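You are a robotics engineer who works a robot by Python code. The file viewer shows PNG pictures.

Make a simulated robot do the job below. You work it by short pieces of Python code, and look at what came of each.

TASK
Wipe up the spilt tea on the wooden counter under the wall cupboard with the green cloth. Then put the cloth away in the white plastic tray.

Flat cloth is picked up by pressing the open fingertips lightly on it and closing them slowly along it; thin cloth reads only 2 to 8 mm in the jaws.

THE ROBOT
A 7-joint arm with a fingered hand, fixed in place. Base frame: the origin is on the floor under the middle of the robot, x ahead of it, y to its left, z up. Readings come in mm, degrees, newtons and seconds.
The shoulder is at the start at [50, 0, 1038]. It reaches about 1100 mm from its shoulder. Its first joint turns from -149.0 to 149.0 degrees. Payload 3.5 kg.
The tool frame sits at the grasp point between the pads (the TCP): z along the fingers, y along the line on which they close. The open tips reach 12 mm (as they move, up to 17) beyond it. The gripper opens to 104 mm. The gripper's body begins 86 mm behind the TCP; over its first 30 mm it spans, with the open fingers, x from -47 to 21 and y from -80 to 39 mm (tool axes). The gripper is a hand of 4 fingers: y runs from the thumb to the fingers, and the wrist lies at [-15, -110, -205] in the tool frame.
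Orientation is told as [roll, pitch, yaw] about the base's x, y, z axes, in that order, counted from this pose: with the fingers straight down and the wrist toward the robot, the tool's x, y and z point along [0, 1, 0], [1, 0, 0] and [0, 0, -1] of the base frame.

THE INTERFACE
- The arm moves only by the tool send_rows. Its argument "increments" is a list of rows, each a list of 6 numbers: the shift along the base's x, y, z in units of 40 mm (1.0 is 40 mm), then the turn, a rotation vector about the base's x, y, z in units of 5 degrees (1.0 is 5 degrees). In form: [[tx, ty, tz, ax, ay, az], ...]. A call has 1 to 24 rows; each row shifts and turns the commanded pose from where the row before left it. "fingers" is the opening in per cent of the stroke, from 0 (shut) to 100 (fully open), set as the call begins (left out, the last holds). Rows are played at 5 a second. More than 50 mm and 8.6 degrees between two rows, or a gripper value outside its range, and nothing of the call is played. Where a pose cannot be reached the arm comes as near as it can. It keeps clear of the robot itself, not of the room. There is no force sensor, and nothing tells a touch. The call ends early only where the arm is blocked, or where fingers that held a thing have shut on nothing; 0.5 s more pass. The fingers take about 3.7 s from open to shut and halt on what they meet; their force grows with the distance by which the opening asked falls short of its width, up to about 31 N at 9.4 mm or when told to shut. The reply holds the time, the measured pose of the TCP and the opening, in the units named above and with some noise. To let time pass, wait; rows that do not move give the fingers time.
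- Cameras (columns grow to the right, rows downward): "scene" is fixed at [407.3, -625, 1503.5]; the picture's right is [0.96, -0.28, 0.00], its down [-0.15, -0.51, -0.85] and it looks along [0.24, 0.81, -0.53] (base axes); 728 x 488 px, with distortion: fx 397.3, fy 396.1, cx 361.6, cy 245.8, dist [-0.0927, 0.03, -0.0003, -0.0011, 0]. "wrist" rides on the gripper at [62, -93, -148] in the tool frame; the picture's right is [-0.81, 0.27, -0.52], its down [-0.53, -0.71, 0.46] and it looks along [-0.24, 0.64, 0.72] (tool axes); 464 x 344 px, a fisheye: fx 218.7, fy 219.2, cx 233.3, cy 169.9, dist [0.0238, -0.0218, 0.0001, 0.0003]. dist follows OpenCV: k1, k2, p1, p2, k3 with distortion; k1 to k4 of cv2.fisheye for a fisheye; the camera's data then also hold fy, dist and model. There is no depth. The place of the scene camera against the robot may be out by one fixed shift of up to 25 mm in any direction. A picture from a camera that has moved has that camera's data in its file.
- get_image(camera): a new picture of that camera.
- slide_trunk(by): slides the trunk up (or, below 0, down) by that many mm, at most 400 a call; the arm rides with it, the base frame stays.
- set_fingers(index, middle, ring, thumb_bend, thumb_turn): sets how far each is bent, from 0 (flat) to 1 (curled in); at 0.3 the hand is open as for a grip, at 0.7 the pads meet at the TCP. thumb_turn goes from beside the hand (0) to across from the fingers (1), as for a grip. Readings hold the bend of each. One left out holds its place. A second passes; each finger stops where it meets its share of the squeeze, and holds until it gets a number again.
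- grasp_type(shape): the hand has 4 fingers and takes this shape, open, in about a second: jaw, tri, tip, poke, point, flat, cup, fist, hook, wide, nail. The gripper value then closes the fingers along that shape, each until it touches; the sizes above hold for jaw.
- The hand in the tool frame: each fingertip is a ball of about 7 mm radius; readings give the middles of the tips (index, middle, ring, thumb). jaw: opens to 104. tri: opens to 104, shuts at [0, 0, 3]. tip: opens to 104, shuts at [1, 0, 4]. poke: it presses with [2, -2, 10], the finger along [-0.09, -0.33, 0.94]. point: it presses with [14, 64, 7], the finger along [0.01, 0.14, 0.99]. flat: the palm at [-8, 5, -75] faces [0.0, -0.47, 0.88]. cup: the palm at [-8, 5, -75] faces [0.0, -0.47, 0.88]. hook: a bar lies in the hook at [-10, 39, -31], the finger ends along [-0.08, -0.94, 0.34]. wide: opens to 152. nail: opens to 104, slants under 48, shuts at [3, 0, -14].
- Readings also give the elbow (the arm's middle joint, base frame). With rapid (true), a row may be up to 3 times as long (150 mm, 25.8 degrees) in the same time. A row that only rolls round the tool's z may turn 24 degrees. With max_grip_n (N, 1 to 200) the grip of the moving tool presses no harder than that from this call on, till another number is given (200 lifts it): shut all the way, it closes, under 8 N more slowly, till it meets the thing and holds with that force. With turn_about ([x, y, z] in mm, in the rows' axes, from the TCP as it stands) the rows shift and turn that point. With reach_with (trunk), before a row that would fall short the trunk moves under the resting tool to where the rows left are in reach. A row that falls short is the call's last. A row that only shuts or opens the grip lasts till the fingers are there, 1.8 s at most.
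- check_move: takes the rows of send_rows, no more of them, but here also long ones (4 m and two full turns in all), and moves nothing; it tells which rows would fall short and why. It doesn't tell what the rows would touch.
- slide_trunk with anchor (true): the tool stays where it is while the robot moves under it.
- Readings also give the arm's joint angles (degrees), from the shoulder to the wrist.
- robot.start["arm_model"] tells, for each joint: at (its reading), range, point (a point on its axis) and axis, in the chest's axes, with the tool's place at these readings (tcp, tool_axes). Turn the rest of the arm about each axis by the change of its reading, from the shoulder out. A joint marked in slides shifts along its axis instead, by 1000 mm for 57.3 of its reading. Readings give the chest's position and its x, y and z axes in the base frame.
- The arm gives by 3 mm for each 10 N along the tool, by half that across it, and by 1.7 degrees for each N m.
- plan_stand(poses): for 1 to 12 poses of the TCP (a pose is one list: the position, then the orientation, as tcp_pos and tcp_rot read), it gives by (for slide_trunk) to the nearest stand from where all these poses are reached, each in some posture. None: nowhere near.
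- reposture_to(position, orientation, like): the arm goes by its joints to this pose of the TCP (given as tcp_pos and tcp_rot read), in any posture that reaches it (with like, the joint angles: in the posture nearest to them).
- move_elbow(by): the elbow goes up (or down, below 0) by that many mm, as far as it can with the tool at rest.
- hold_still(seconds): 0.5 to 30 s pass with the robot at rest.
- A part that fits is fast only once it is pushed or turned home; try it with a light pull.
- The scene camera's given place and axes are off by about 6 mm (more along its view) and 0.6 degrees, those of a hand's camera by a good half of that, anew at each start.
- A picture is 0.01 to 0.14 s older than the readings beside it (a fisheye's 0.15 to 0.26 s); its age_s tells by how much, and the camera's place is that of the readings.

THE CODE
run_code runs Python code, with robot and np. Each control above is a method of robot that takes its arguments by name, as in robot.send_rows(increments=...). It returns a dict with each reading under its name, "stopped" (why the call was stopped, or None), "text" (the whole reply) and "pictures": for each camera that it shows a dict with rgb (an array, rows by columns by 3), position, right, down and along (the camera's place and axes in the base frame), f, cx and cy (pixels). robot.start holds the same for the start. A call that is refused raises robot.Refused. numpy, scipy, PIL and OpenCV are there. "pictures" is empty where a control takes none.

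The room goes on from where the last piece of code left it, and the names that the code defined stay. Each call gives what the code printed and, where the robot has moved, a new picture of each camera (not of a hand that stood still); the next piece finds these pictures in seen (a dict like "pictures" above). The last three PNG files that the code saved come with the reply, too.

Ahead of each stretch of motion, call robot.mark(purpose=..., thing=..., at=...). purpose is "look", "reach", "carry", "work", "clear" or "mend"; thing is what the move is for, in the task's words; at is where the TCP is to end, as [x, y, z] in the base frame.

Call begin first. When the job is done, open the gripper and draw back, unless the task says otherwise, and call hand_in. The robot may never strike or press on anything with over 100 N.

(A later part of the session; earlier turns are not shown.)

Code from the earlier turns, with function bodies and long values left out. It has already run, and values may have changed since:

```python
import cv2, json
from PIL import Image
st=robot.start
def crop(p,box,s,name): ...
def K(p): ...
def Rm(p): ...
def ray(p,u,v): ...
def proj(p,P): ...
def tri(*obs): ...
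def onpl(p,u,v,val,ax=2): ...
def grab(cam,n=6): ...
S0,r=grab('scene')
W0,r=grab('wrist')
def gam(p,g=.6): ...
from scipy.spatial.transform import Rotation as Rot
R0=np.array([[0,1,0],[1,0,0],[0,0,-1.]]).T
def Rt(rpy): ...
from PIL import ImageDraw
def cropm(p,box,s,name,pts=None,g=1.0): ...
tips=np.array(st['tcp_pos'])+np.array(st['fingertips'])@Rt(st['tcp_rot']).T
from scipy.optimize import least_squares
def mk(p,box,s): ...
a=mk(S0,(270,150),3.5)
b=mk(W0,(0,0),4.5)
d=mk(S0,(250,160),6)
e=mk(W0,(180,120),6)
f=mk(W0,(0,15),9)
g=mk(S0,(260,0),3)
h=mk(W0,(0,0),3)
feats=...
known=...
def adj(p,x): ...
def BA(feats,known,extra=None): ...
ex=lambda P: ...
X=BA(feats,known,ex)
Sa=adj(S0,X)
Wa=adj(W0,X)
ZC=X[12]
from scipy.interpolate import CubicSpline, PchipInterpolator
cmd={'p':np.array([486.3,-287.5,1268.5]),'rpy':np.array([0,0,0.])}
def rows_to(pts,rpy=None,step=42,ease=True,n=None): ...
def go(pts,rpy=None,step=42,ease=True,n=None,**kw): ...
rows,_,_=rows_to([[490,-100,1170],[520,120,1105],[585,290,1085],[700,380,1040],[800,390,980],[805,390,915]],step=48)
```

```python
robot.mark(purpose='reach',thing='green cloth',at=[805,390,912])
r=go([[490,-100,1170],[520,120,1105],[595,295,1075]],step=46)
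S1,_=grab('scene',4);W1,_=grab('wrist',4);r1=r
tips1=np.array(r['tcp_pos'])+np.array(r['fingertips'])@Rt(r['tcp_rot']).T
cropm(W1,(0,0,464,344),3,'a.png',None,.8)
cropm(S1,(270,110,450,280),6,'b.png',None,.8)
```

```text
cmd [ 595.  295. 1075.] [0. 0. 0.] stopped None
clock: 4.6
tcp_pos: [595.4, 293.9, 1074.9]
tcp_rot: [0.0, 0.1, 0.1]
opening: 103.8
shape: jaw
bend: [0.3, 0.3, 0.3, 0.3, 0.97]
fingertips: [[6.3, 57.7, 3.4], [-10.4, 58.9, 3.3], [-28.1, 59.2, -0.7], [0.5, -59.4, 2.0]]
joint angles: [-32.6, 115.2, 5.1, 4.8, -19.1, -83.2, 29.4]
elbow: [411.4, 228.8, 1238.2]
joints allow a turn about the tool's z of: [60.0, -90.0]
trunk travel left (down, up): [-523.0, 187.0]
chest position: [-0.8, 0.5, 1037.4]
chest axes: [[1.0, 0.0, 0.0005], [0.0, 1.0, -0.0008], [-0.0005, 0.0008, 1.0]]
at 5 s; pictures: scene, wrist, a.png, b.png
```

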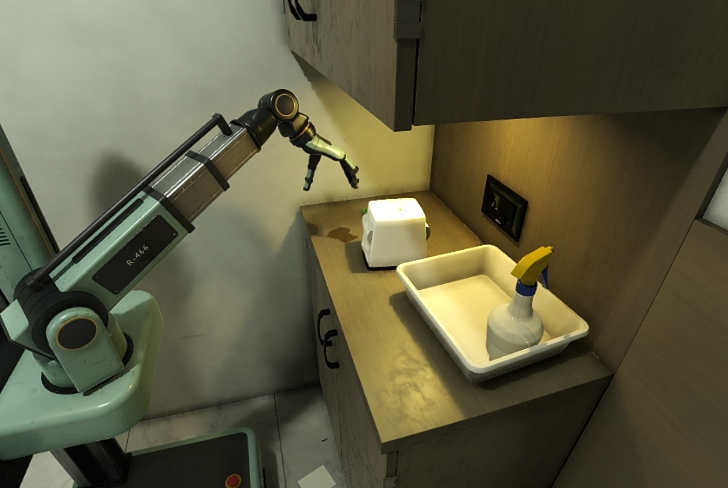

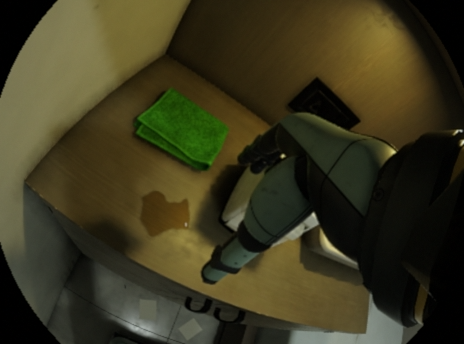

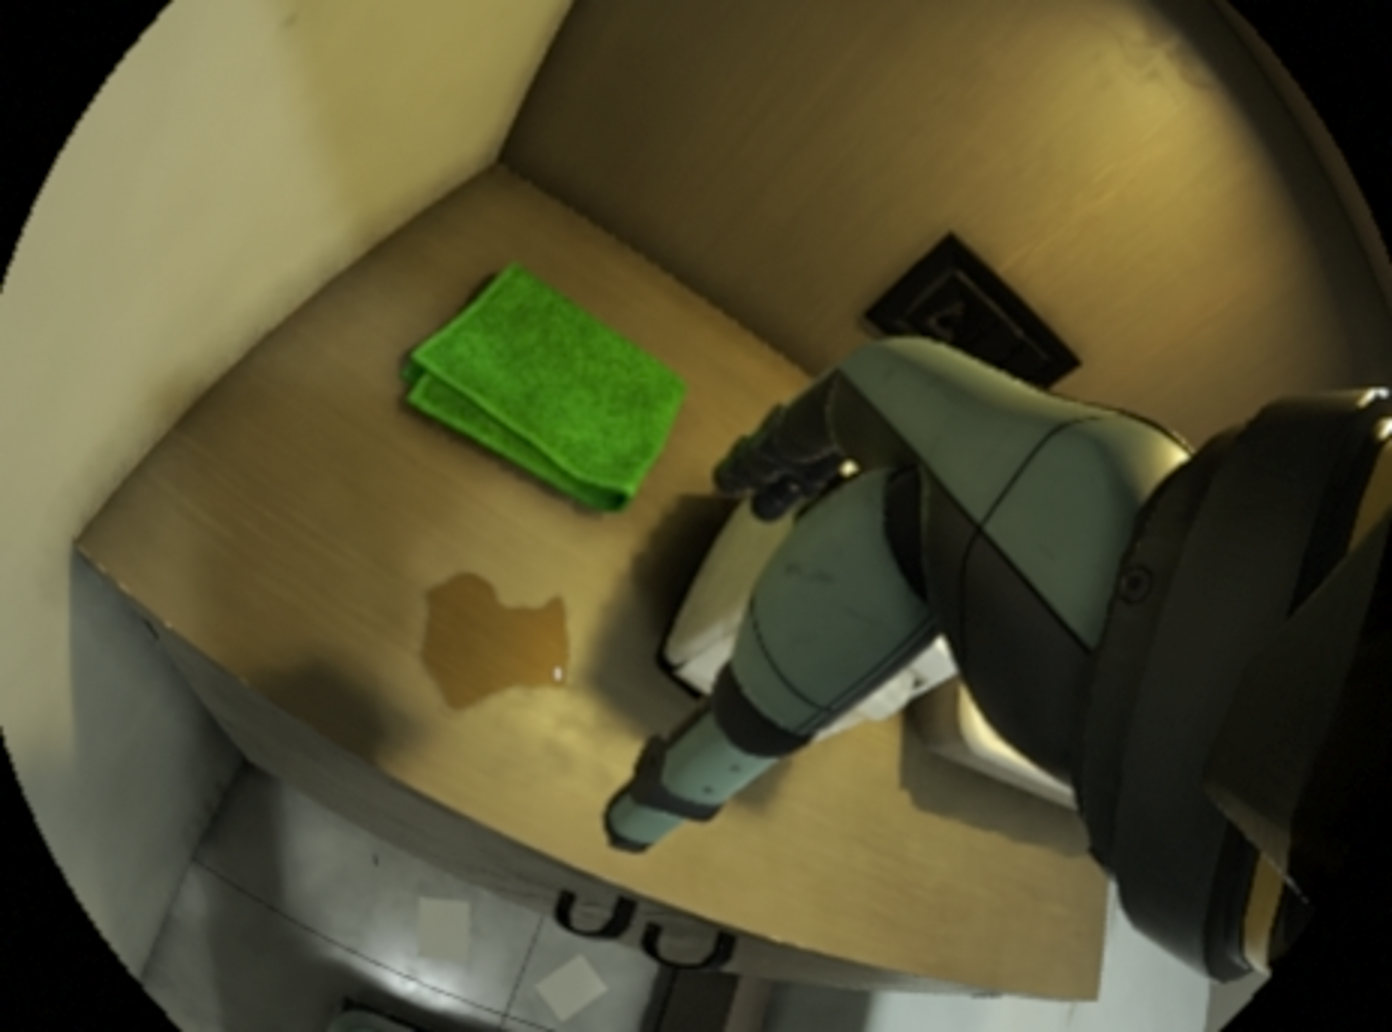

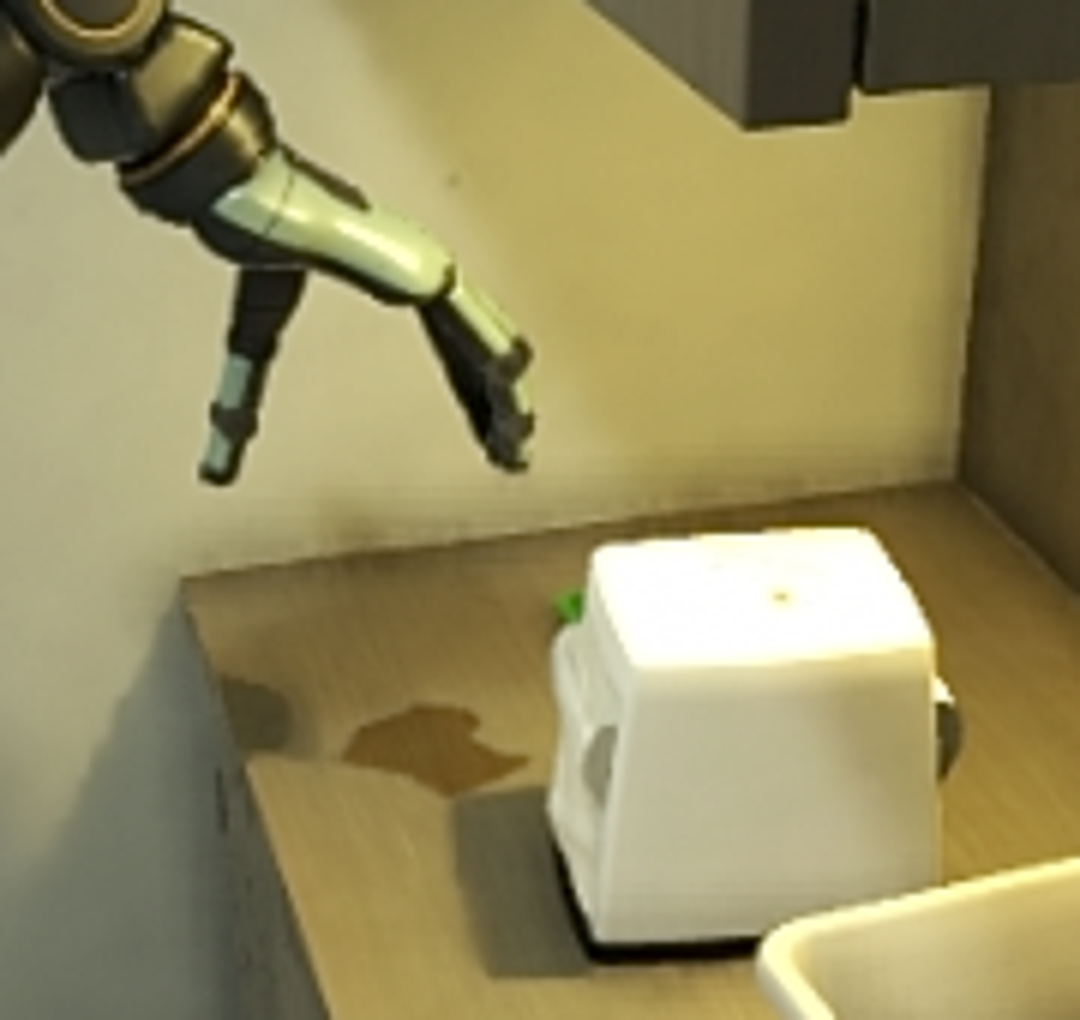

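```python
w1=mk(W1,(0,0),3);s1=mk(S1,(270,110),6)
feats['cfr'][0].append(w1(1097,1000));feats['cbl'][0].append(w1(499,161))
feats['cfl']=([s1(181,578),w1(76,542)],1)
feats['sp1'][0].append(w1(563,595));feats['sp2'][0].append(w1(457,712));feats['sp3'][0].append(w1(565,686));feats['spn'][0].append(w1(500,605))
feats['stl'][0].append(w1(951,231));feats['str'][0].append(w1(1082,362));feats['sbl'][0].append(w1(863,316))
feats['nap bl']=([f(350,755),w1(657,660)],1)
feats['cloth'][0].append(w1(407,399))
feats['cl2']=([f(236,378),w1(412,353)],0);feats['cl3']=([f(458,232),w1(513,265)],0)
known+=[(tips1[3],s1(220,468)),(tips1[2],s1(512,457))]
X=BA(feats,known,ex);ZC=X[12]
def ortho(p,z,xr,yr,s=3,name='o.png',g=.8,pts=None):
    q=adj(p,X)
    xs=np.arange(xr[1],xr[0],-1/s);ys=np.arange(yr[1],yr[0],-1/s)
    YY,XX=np.meshgrid(ys,xs);P=np.c_[XX.ravel(),YY.ravel(),np.full(XX.size,z)]
    uv=proj(q,P).reshape(*XX.shape,2).astype(np.float32)
    im=cv2.remap(gam(p,g)['rgb'],uv[...,0],uv[...,1],cv2.INTER_CUBIC)
    I=Image.fromarray(im);d=ImageDraw.Draw(I)
    for x in range(int(np.ceil(xr[0]/50)*50),xr[1],50):
        d.text((2,(xr[1]-x)*s),str(x),fill='cyan')
        for y in range(int(np.ceil(yr[0]/50)*50),yr[1],50):
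            u,v=(yr[1]-y)*s,(xr[1]-x)*s;d.line([u-4,v,u+4,v],fill='cyan');d.line([u,v-4,u,v+4],fill='cyan');d.text((u,2),str(y),fill='cyan')
    if pts is not None:
        for P in pts:
            u,v=(yr[1]-P[1])*s,(xr[1]-P[0])*s;d.ellipse([u-2,v-2,u+2,v+2],outline='red')
    I.save(name);return im
ortho(W1,ZC,(520,950),(180,550),2.7,'a.png')
cropm(W1,(120,75,245,185),9,'b.png',None,.8)
```

```text
cam [ 9.500e+00  3.720e+00 -1.735e+01 -4.600e-01  1.000e-01 -8.000e-02
 -5.300e-01  2.640e+00 -3.550e+00  2.000e-02 -5.000e-02  1.000e-02] z 900.7 +- 2.1 cost 14.32338035869979
cfr [ 543.3 -301.   900.7] [np.float64(0.2), np.float64(0.1), np.float64(0.3)]
cbl [1004.6  541.9  900.6] [np.float64(0.3), np.float64(0.9), np.float64(0.3)]
nap base [657.6 140.9 900.8] [np.float64(0.4), np.float64(0.5)]
nap tbr [ 787.2  121.6 1042.3] [np.float64(0.3), np.float64(0.3)]
nap tbl [ 799.   216.4 1046.2] [np.float64(0.0), np.float64(0.0)]
sp1 [677.3 305.2 900.7] [np.float64(0.6), np.float64(0.2), np.float64(0.4)]
sp2 [589.1 328.1 900.9] [np.float64(0.6), np.float64(0.5), np.float64(0.3)]
sp3 [630.6 283.  900.8] [np.float64(0.3), np.float64(0.6), np.float64(0.1)]
spn [653.5 333.4 900.6] [np.float64(0.8), np.float64(0.7), np.float64(0.5)]
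cloth [728.  443.1 908.5] [np.float64(0.2), np.float64(0.4), np.float64(0.0)]
stl [ 997.1  203.1 1095.4] [np.float64(0.2), np.float64(0.4), np.float64(0.3)]
str [ 998.4   37.6 1095.5] [np.float64(0.7), np.float64(0.7), np.float64(0.1)]
sbr [998.4  37.1 988.2] [np.float64(0.1), np.float64(0.1)]
sbl [996.8 203.8 988.3] [np.float64(0.4), np.float64(0.2), np.float64(0.7)]
tfl [696.1  40.3 971.3] [np.float64(0.3), np.float64(0.3)]
tbl [939.9  62.  972.4] [np.float64(0.3), np.float64(0.5)]
tbr [ 966.1 -239.2  972. ] [np.float64(0.2), np.float64(0.3)]
tfr [ 718.8 -261.6  969.3] [np.float64(0.3), np.float64(0.6)]
noz [ 883.7 -177.2 1124.8] [np.float64(0.3), np.float64(0.6)]
h1 [553.  156.4 777.1] [np.float64(0.3), np.float64(0.4)]
h2 [553.7  72.1 781.8] [np.float64(0.0), np.float64(0.0)]
h3 [552.7  67.9 665.2] [np.float64(0.1), np.float64(0.2)]
cup [ 546.9 -279.1 1378.9] [np.float64(0.1), np.float64(0.0)]
cfl [546.2 542.8 900.6] [np.float64(0.6), np.float64(0.1)]
nap bl [671.2 239.4 900.7] [np.float64(1.3), np.float64(0.5)]
cl2 [756.5 460.  910.9] [np.float64(0.5), np.float64(0.3)]
cl3 [872.3 452.6 917.6] [np.float64(0.8), np.float64(0.3)]
at 5 s; pictures: a.png, b.png
```

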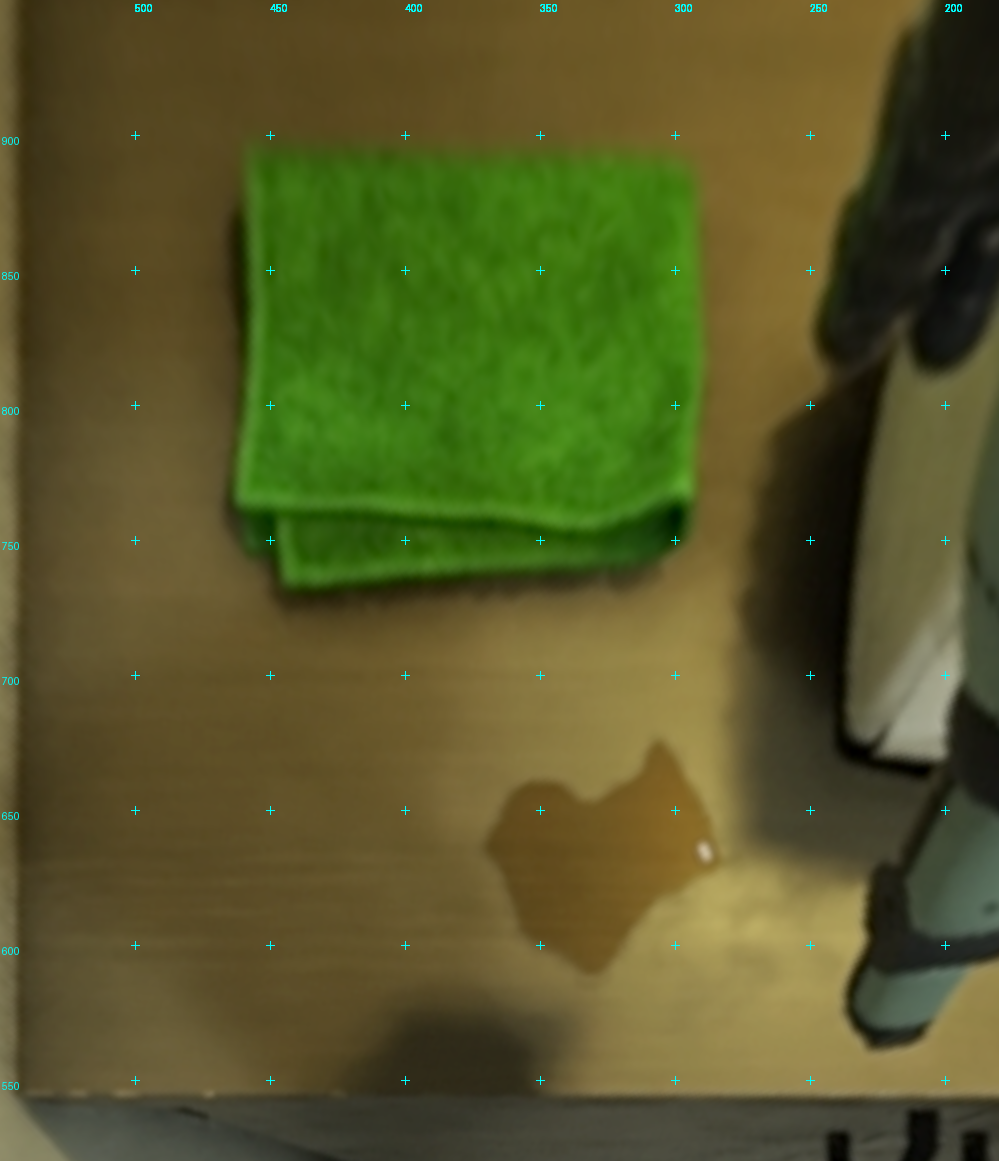

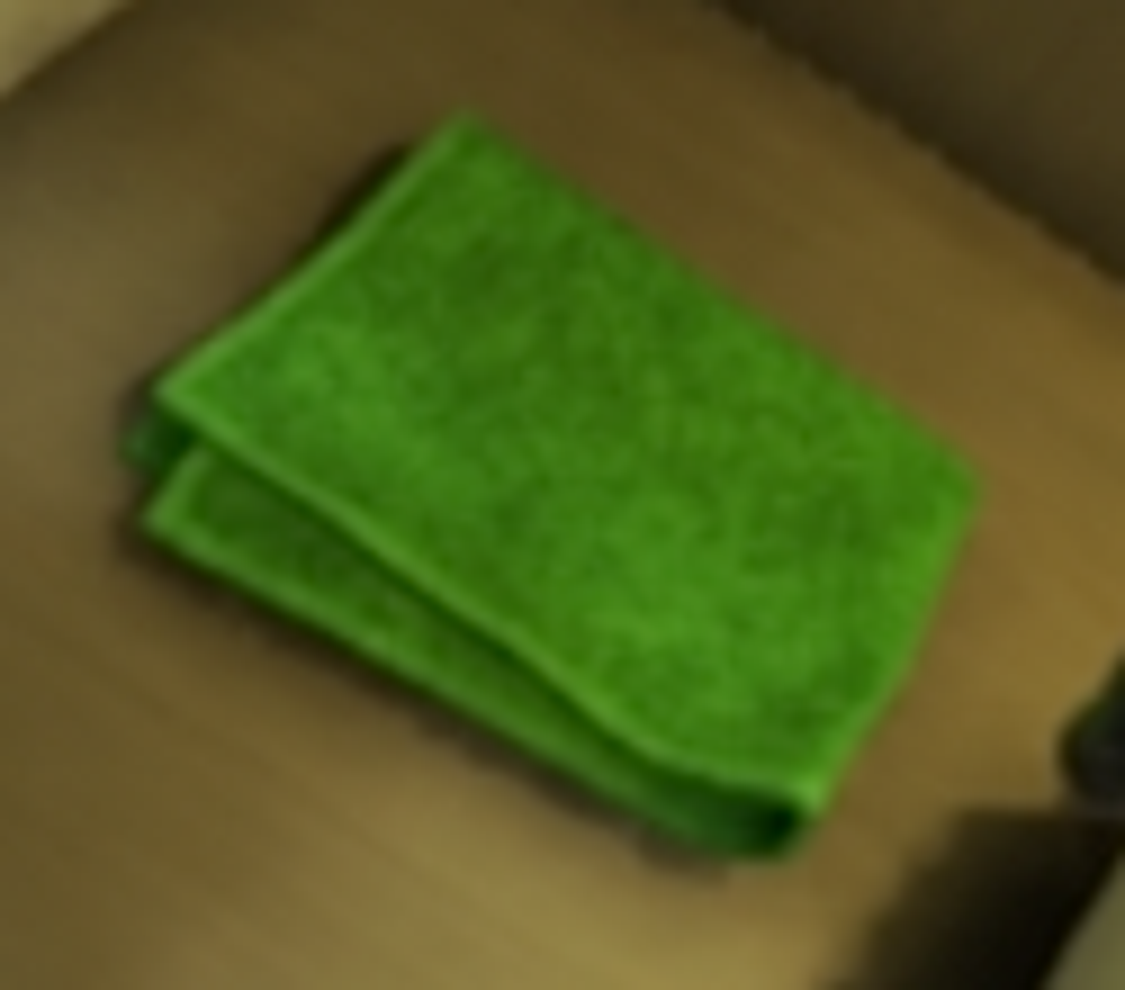

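```python
robot.mark(purpose='reach',thing='green cloth',at=[806,382,918])
r=go([[690,360,1045],[775,381,1000],[804,382,960]],step=36,fingers=68)
S2,_=grab('scene',4);W2,_=grab('wrist',4);r2=r
tips2=np.array(r['tcp_pos'])+np.array(r['fingertips'])@Rt(r['tcp_rot']).T
print(tips2)
cropm(W2,(60,60,340,344),4,'a.png',None,.8)
cropm(S2,(290,130,450,280),6,'b.png',None,.8)
```

```text
cmd [804. 382. 960.] [0. 0. 0.] stopped None
clock: 7.1
tcp_pos: [803.7, 382.3, 960.7]
tcp_rot: [-0.1, 0.1, 0.1]
opening: 72.2
shape: jaw
bend: [0.43, 0.43, 0.43, 0.42, 0.99]
fingertips: [[5.5, 42.5, 4.4], [-11.8, 43.3, 3.2], [-27.1, 43.0, 0.8], [0.0, -43.2, 2.8]]
joint angles: [-29.6, 99.8, 10.2, 9.9, -18.7, -67.7, 31.7]
elbow: [609.0, 315.5, 1150.0]
joints allow a turn about the tool's z of: [70.0, -100.0]
trunk travel left (down, up): [-523.0, 187.0]
chest position: [-0.5, 0.7, 1037.4]
chest axes: [[1.0, 0.0, 0.0002], [0.0, 1.0, -0.001], [-0.0002, 0.001, 1.0]]
[[846.18258847 387.86646672 956.21623766]
 [847.0149236  370.57001382 957.44503187]
 [846.74585607 355.273733   959.87225164]
 [760.49525322 382.21970649 957.97540671]]
at 7 s; pictures: scene, wrist, a.png, b.png
```

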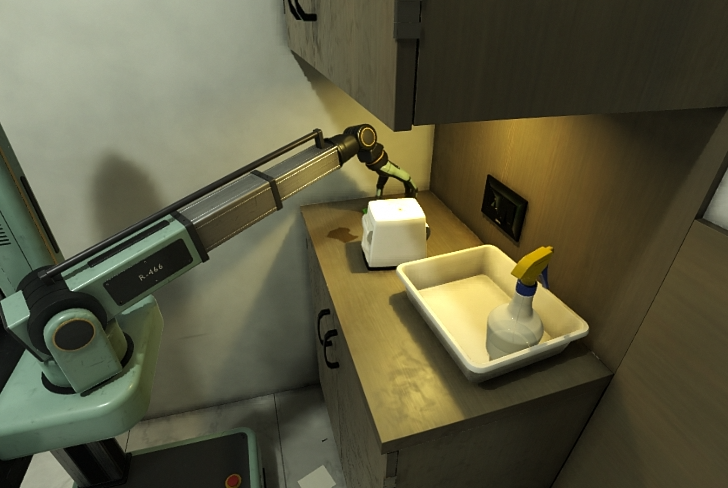

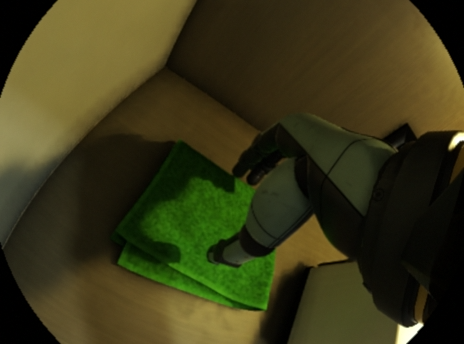

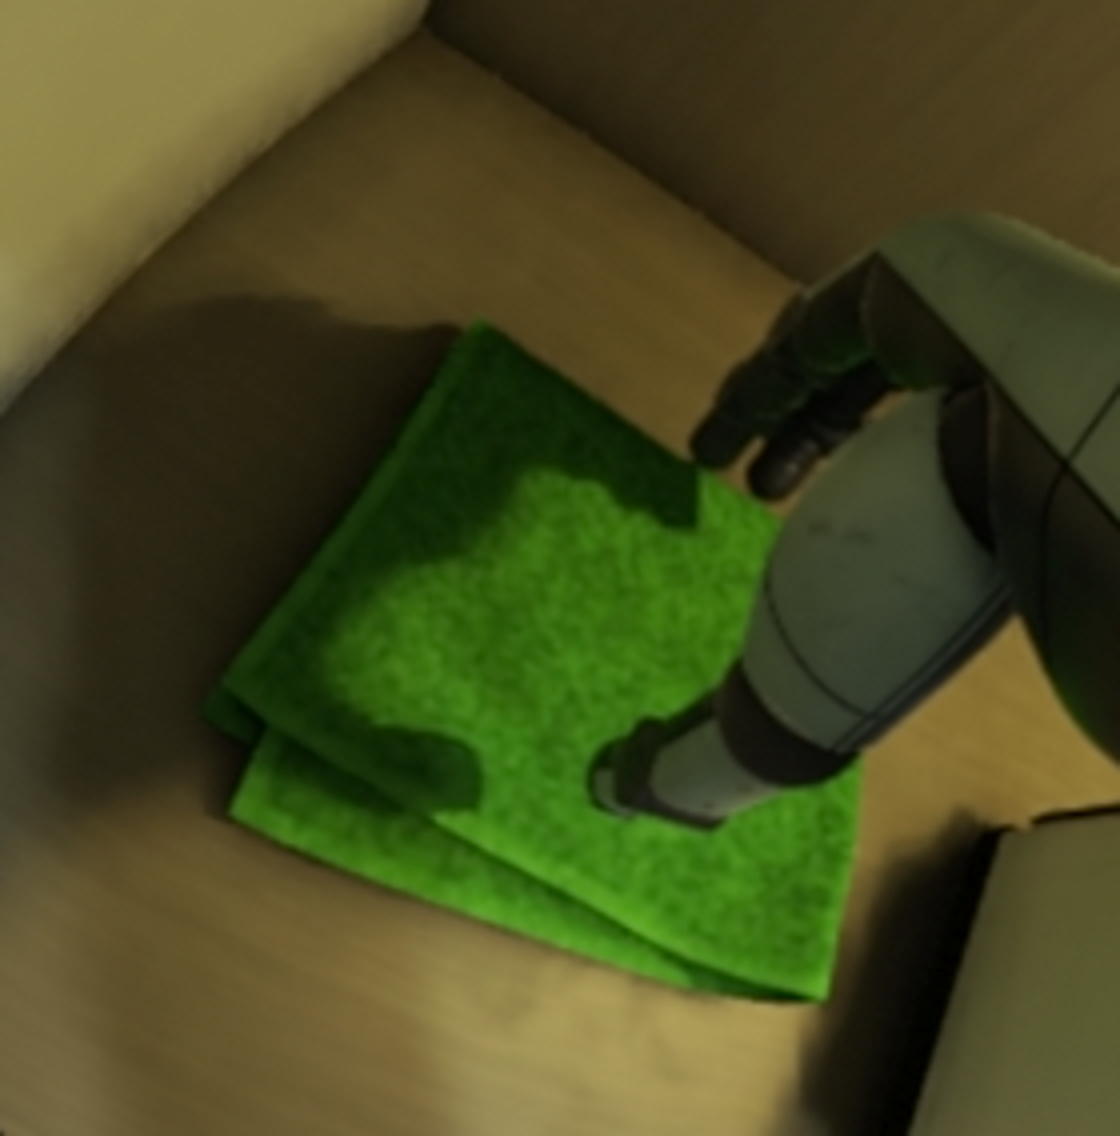

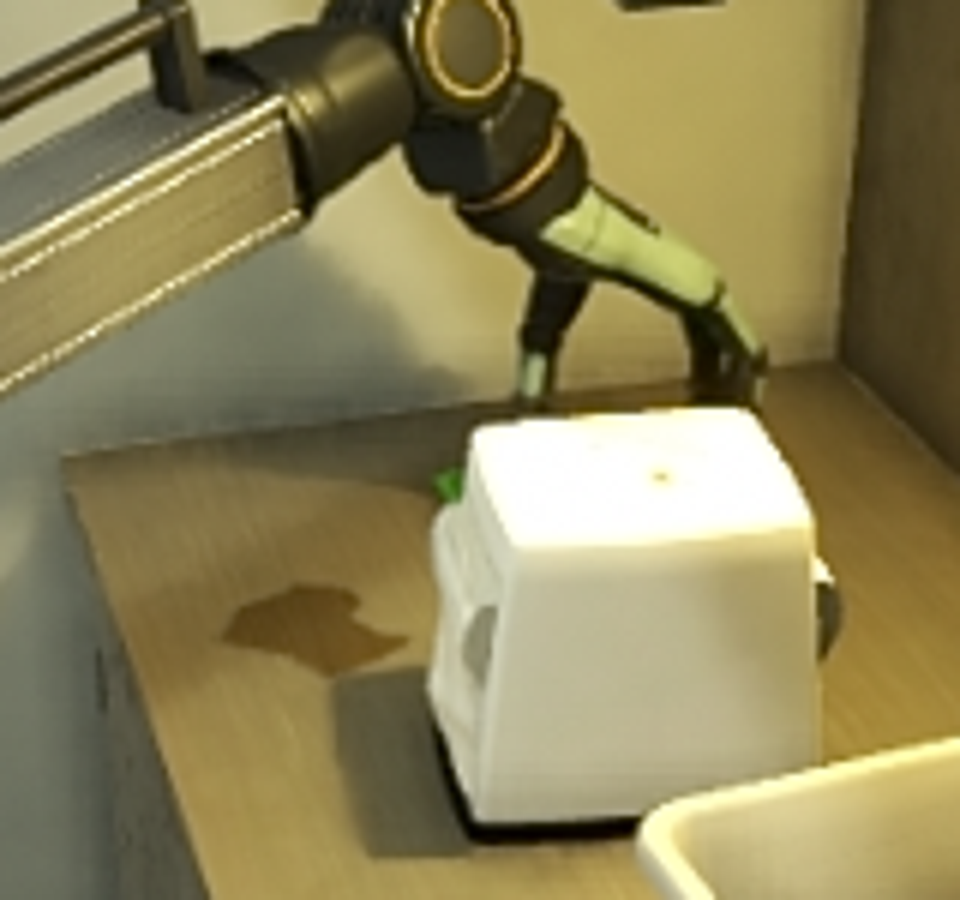

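```python
w2=mk(W2,(60,60),4);w1b=mk(W1,(120,75),9)
feats['cbl'][0].append(w2(422,28))
feats['cloth']=([d(673,300),f(207,430),w1b(143,522),w2(230,815)],0)
feats['cl2']=([f(236,378),w1b(157,390),w2(222,683)],0)
feats['cl3']=([f(458,232),w1b(463,115),w2(478,320)],0)
feats['cl4']=([w1b(820,805),w2(826,997)],0)
feats['cl5']=([w1b(120,445),w2(203,712)],0)
X=BA(feats,known,ex);ZC=X[12]
A1=ortho(W1,915,(700,920),(270,490),3,'a.png');A2=ortho(W2,915,(700,920),(270,490),3,'b.png',pts=tips2)
```

```text
cam [ 10.93   5.05 -18.46  -0.45  -0.04   0.03   0.28   2.34  -2.78  -0.06
  -0.35  -0.04] z 900.5 +- 2.1 cost 20.680219240140545
cfr [ 542.6 -299.5  900.4] [np.float64(0.2), np.float64(0.1), np.float64(0.9)]
cbl [999.3 543.2 900.2] [np.float64(1.1), np.float64(0.7), np.float64(0.7), np.float64(1.6)]
nap base [656.  142.1 900.5] [np.float64(0.3), np.float64(0.4)]
nap tbr [ 786.5  123.5 1041. ] [np.float64(0.3), np.float64(0.3)]
nap tbl [ 798.6  219.  1044.5] [np.float64(0.0), np.float64(0.0)]
sp1 [676.1 306.1 900.5] [np.float64(0.7), np.float64(0.4), np.float64(0.7)]
sp2 [588.3 328.7 900.8] [np.float64(0.7), np.float64(1.0), np.float64(0.3)]
sp3 [629.7 283.8 900.6] [np.float64(0.1), np.float64(1.1), np.float64(0.2)]
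spn [652.5 334.2 900.4] [np.float64(0.7), np.float64(0.4), np.float64(0.3)]
cloth [726.1 443.7 909.1] [np.float64(0.2), np.float64(0.2), np.float64(0.4), np.float64(0.2)]
stl [ 995.9  204.6 1093.6] [np.float64(0.3), np.float64(0.3), np.float64(0.3)]
str [ 997.6   39.4 1093.5] [np.float64(0.7), np.float64(0.7), np.float64(0.3)]
sbr [997.5  39.1 986.4] [np.float64(0.1), np.float64(0.2)]
sbl [995.6 205.6 986.5] [np.float64(0.4), np.float64(0.3), np.float64(0.7)]
tfl [695.2  42.2 970.1] [np.float64(0.3), np.float64(0.3)]
tbl [938.7  63.8 970.8] [np.float64(0.3), np.float64(0.5)]
tbr [ 964.9 -237.3  970.3] [np.float64(0.2), np.float64(0.2)]
tfr [ 717.8 -260.1  968.4] [np.float64(0.3), np.float64(0.6)]
noz [ 882.7 -176.  1123.5] [np.float64(0.3), np.float64(0.5)]
h1 [551.4 159.1 775.7] [np.float64(0.2), np.float64(0.2)]
h2 [552.1  74.2 780.9] [np.float64(0.1), np.float64(0.1)]
h3 [550.8  70.3 664. ] [np.float64(0.3), np.float64(0.4)]
cup [ 547.1 -279.1 1378.2] [np.float64(0.0), np.float64(0.0)]
cfl [545.3 543.5 900.4] [np.float64(0.5), np.float64(0.1)]
nap bl [670.5 240.3 900.5] [np.float64(1.8), np.float64(0.6)]
cl2 [749.6 458.4 915.8] [np.float64(0.7), np.float64(0.6), np.float64(0.3)]
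cl3 [869.7 453.6 919.3] [np.float64(0.5), np.float64(0.4), np.float64(0.2)]
cl4 [739.5 302.7 932. ] [np.float64(1.2), np.float64(0.4)]
cl5 [743.8 460.  903. ] [np.float64(0.1), np.float64(0.1)]
at 7 s; pictures: a.png, b.png
```

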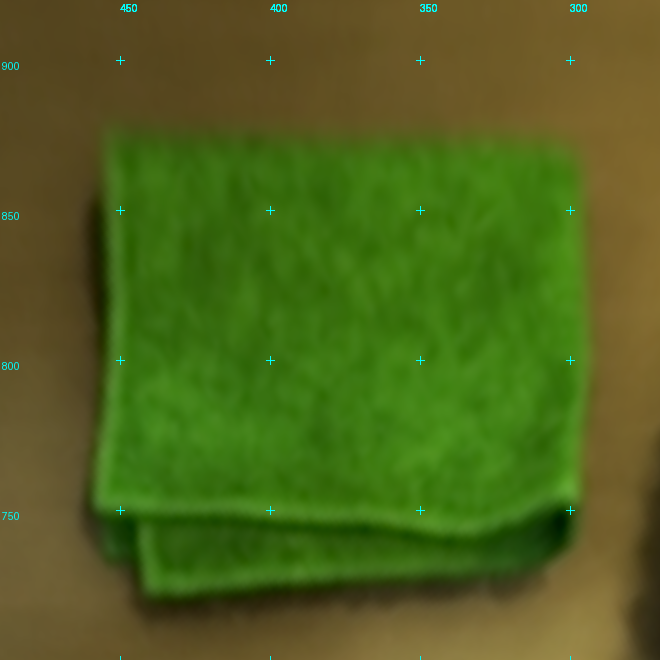

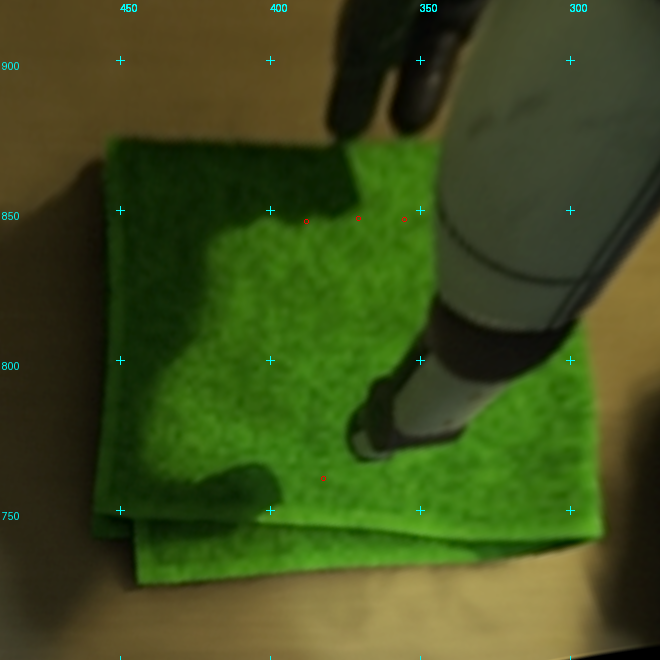

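```python
robot.mark(purpose='reach',thing='green cloth',at=[805,382,917])
r=go([[805,382,917]],step=11)
W3,_=grab('wrist',3)
cropm(W3,(60,60,340,344),4,'a.png',None,.7)
```

```text
cmd [805. 382. 917.] [0. 0. 0.] stopped None
clock: 8.9
tcp_pos: [806.3, 381.4, 920.8]
tcp_rot: [0.0, -0.4, 0.0]
opening: 72.2
shape: jaw
bend: [0.43, 0.43, 0.43, 0.42, 0.99]
fingertips: [[5.5, 42.5, 4.4], [-11.8, 43.3, 3.2], [-27.1, 43.0, 0.8], [0.0, -43.2, 2.8]]
joint angles: [-29.6, 96.7, 10.1, 9.8, -19.3, -64.5, 32.9]
elbow: [606.6, 319.3, 1112.1]
joints allow a turn about the tool's z of: [70.0, -110.0]
trunk travel left (down, up): [-523.0, 187.0]
chest position: [-1.0, 0.5, 1037.5]
chest axes: [[1.0, 0.0, 0.0007], [0.0, 1.0, -0.0007], [-0.0007, 0.0007, 1.0]]
at 9 s; pictures: scene, wrist, a.png
```

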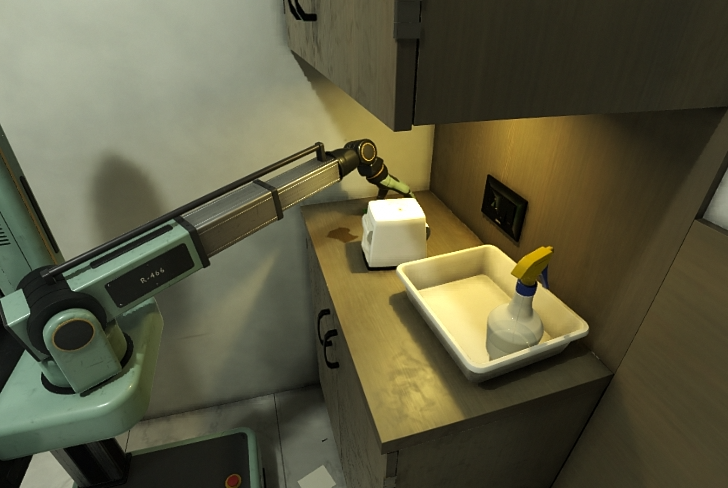

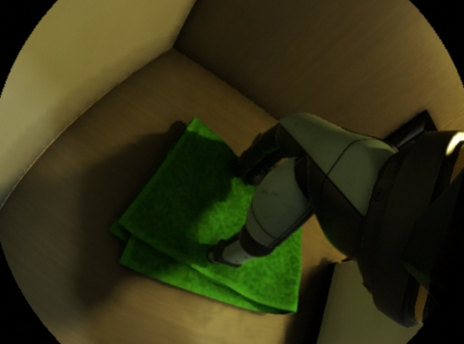

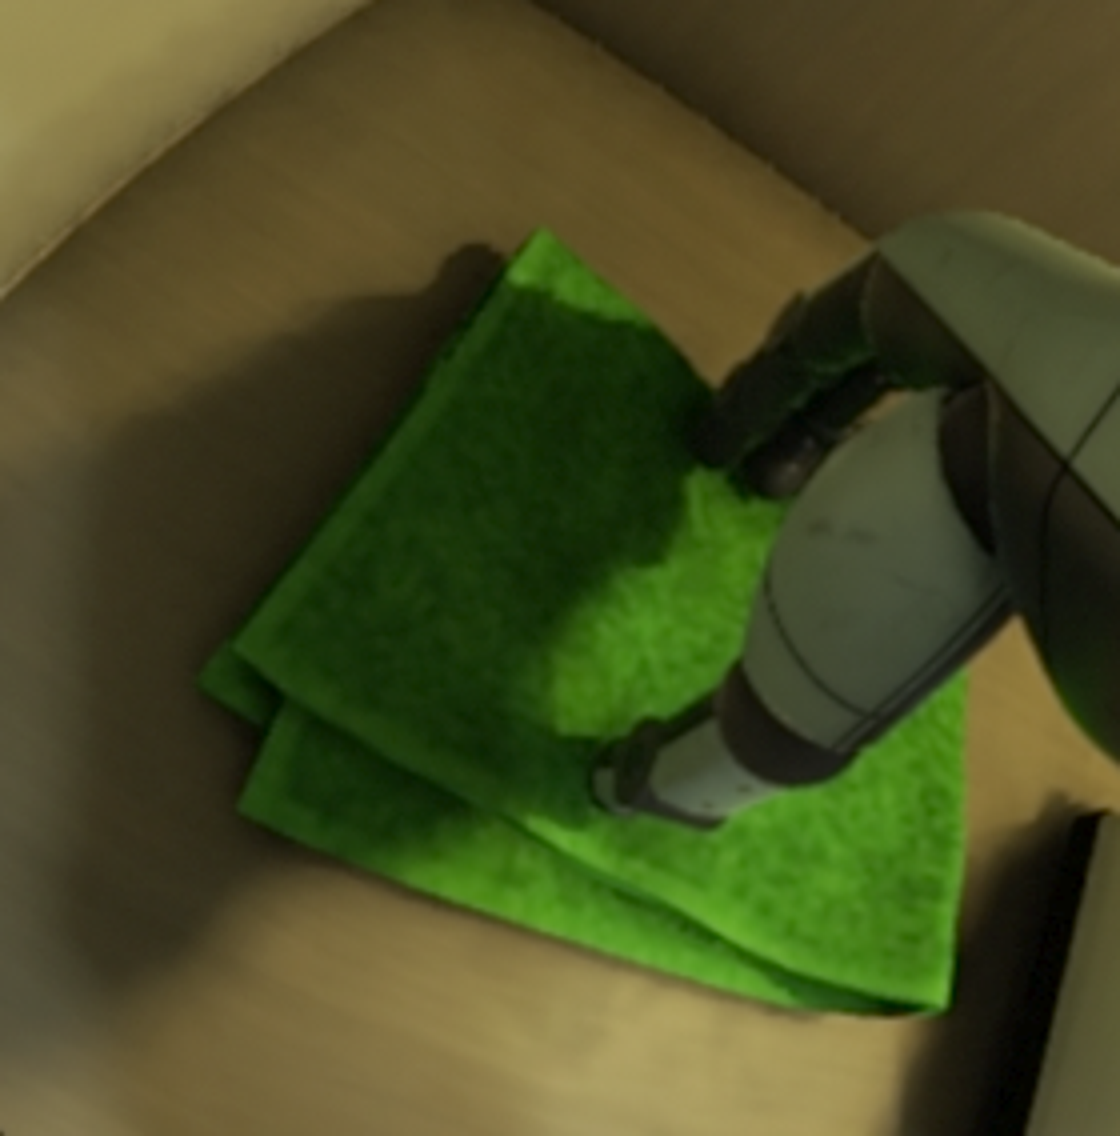

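```python
robot.mark(purpose='reach',thing='green cloth',at=[805,382,918])
r=go([[805,382,917.5]],n=13,ease=False,fingers=0)
W4,_=grab('wrist',3)
cropm(W4,(60,60,340,344),4,'a.png',None,.7)
```

```text
cmd [805.  382.  917.5] [0. 0. 0.] stopped None
clock: 14.9
tcp_pos: [806.2, 382.0, 920.7]
tcp_rot: [-0.1, -0.3, 0.0]
opening: 0.0
shape: jaw
bend: [0.69, 0.7, 0.71, 0.62, 1.0]
fingertips: [[5.6, 3.4, 5.2], [-10.2, 4.3, 6.1], [-28.0, 1.0, 0.5], [-1.1, -19.1, 3.0]]
joint angles: [-29.6, 96.8, 10.1, 9.8, -19.3, -64.7, 32.8]
elbow: [610.4, 316.1, 1114.8]
joints allow a turn about the tool's z of: [70.0, -110.0]
trunk travel left (down, up): [-523.0, 187.0]
chest position: [-1.1, 0.4, 1037.4]
chest axes: [[1.0, 0.0, 0.0008], [0.0, 1.0, -0.0007], [-0.0008, 0.0007, 1.0]]
at 15 s; pictures: scene, wrist, a.png
```

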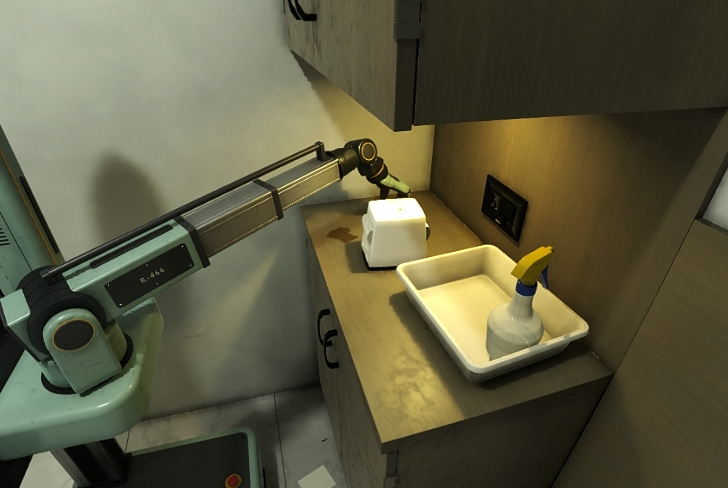

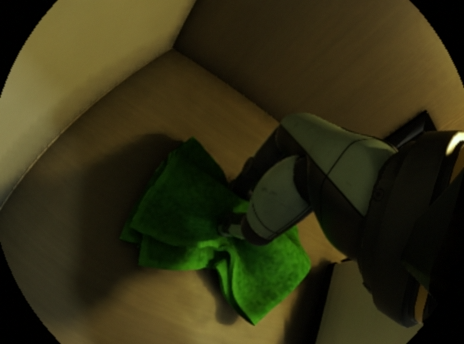

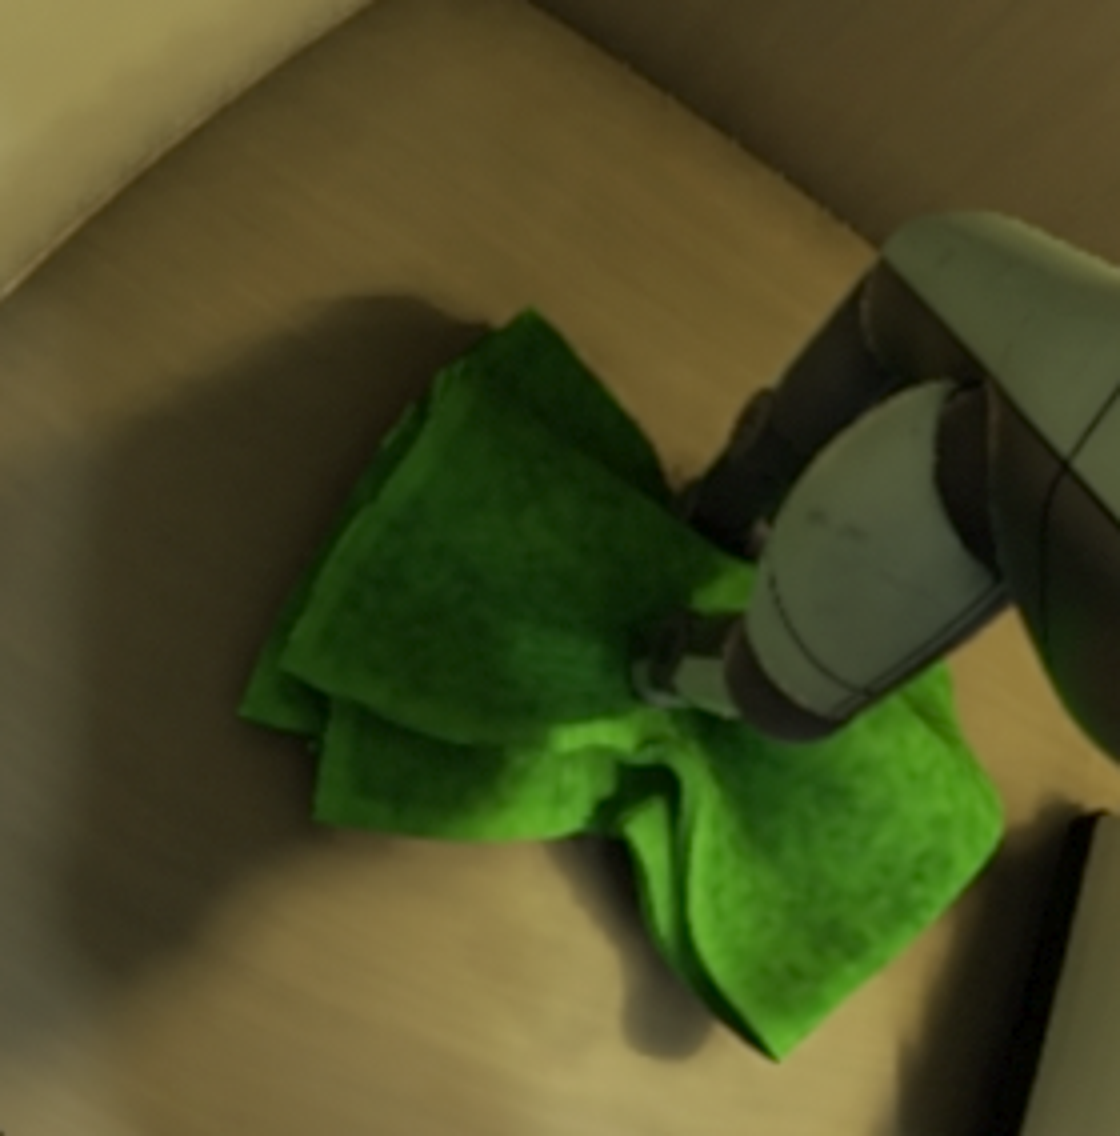

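```python
robot.mark(purpose='carry',thing='green cloth',at=[590,345,950])
r=go([[802,383,938],[780,386,955],[735,390,962]],step=16)
W5,_=grab('wrist',3);S5,_=grab('scene',3)
cropm(W5,(60,60,340,344),4,'a.png',None,.7)
cropm(S5,(290,150,420,270),8,'b.png',None,.8)
```

```text
cmd [735. 390. 962.] [0. 0. 0.] stopped None
clock: 16.9
tcp_pos: [736.3, 389.7, 961.4]
tcp_rot: [0.0, -0.3, 0.0]
opening: 0.0
shape: jaw
bend: [0.69, 0.7, 0.71, 0.62, 1.0]
fingertips: [[7.5, 4.8, 5.0], [-10.2, 4.3, 6.1], [-28.0, 1.0, 0.5], [0.8, -19.8, 3.3]]
joint angles: [-33.0, 100.7, 8.7, 8.4, -20.6, -69.5, 34.9]
elbow: [543.9, 321.2, 1149.3]
joints allow a turn about the tool's z of: [80.0, -100.0]
trunk travel left (down, up): [-523.0, 187.0]
chest position: [-0.6, 0.7, 1037.4]
chest axes: [[1.0, 0.0, 0.0003], [0.0, 1.0, -0.001], [-0.0003, 0.001, 1.0]]
at 17 s; pictures: scene, wrist, a.png, b.png
```

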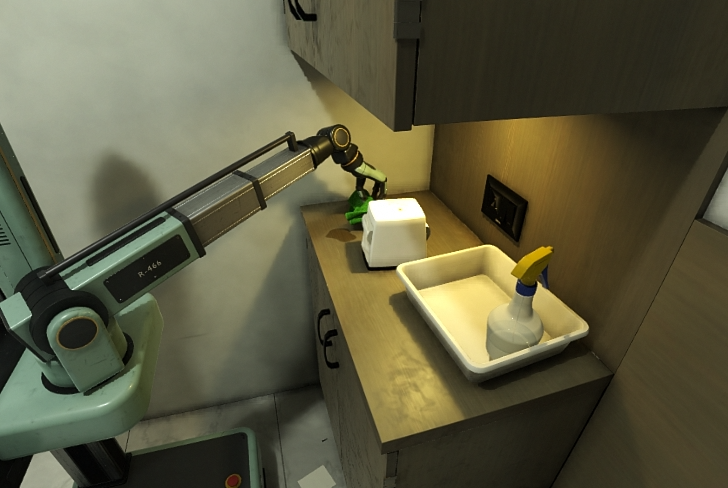

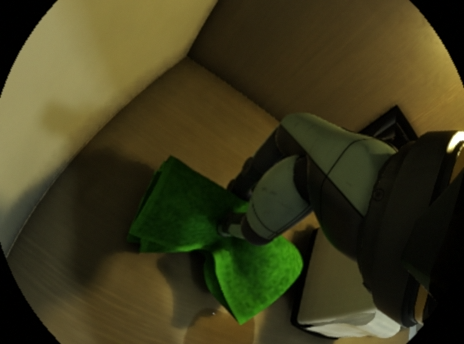

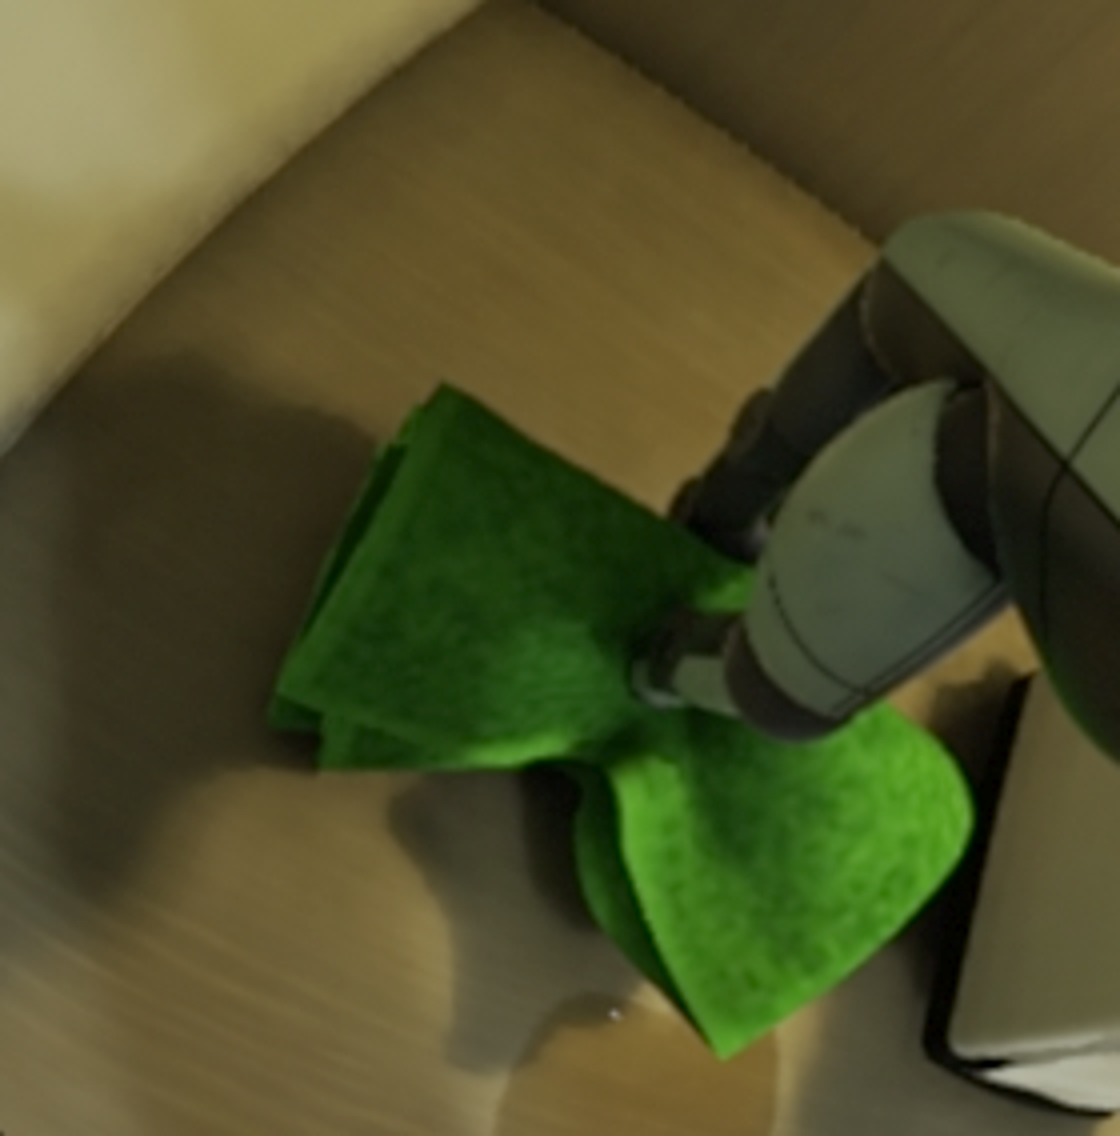

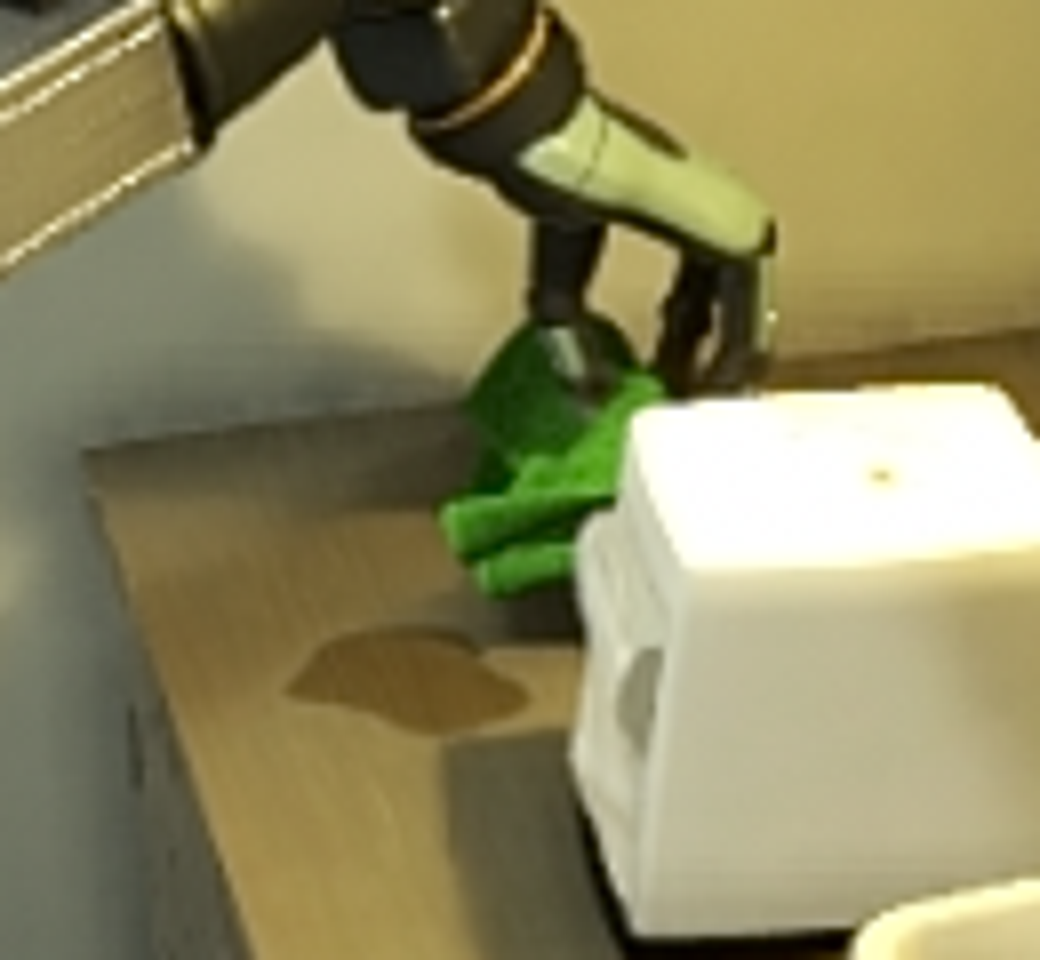

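```python
ortho(S5,ZC,(520,780),(200,460),3,'c.png')
robot.mark(purpose='carry',thing='green cloth',at=[592,340,928])
r=go([[660,368,966],[605,346,958],[592,340,940],[592,340,928]],step=22)
W6,_=grab('wrist',3);S6,_=grab('scene',3)
cropm(W6,(60,60,340,344),4,'a.png',None,.7)
cropm(S6,(280,160,410,280),8,'b.png',None,.8)
```

```text
cmd [592. 340. 928.] [0. 0. 0.] stopped None
clock: 19.4
tcp_pos: [593.0, 338.8, 929.7]
tcp_rot: [-0.1, -0.1, 0.1]
opening: 0.0
shape: jaw
bend: [0.69, 0.7, 0.71, 0.62, 1.0]
fingertips: [[7.5, 4.8, 5.0], [-10.2, 4.3, 6.1], [-28.0, 1.0, 0.5], [0.8, -19.8, 3.3]]
joint angles: [-36.7, 100.2, 4.4, 4.1, -22.5, -70.5, 38.6]
elbow: [404.2, 264.7, 1115.9]
joints allow a turn about the tool's z of: [80.0, -100.0]
trunk travel left (down, up): [-523.0, 187.0]
chest position: [-1.0, 0.5, 1037.5]
chest axes: [[1.0, 0.0, 0.0007], [0.0, 1.0, -0.0008], [-0.0007, 0.0008, 1.0]]
at 19 s; pictures: scene, wrist, c.png, a.png, b.png
```

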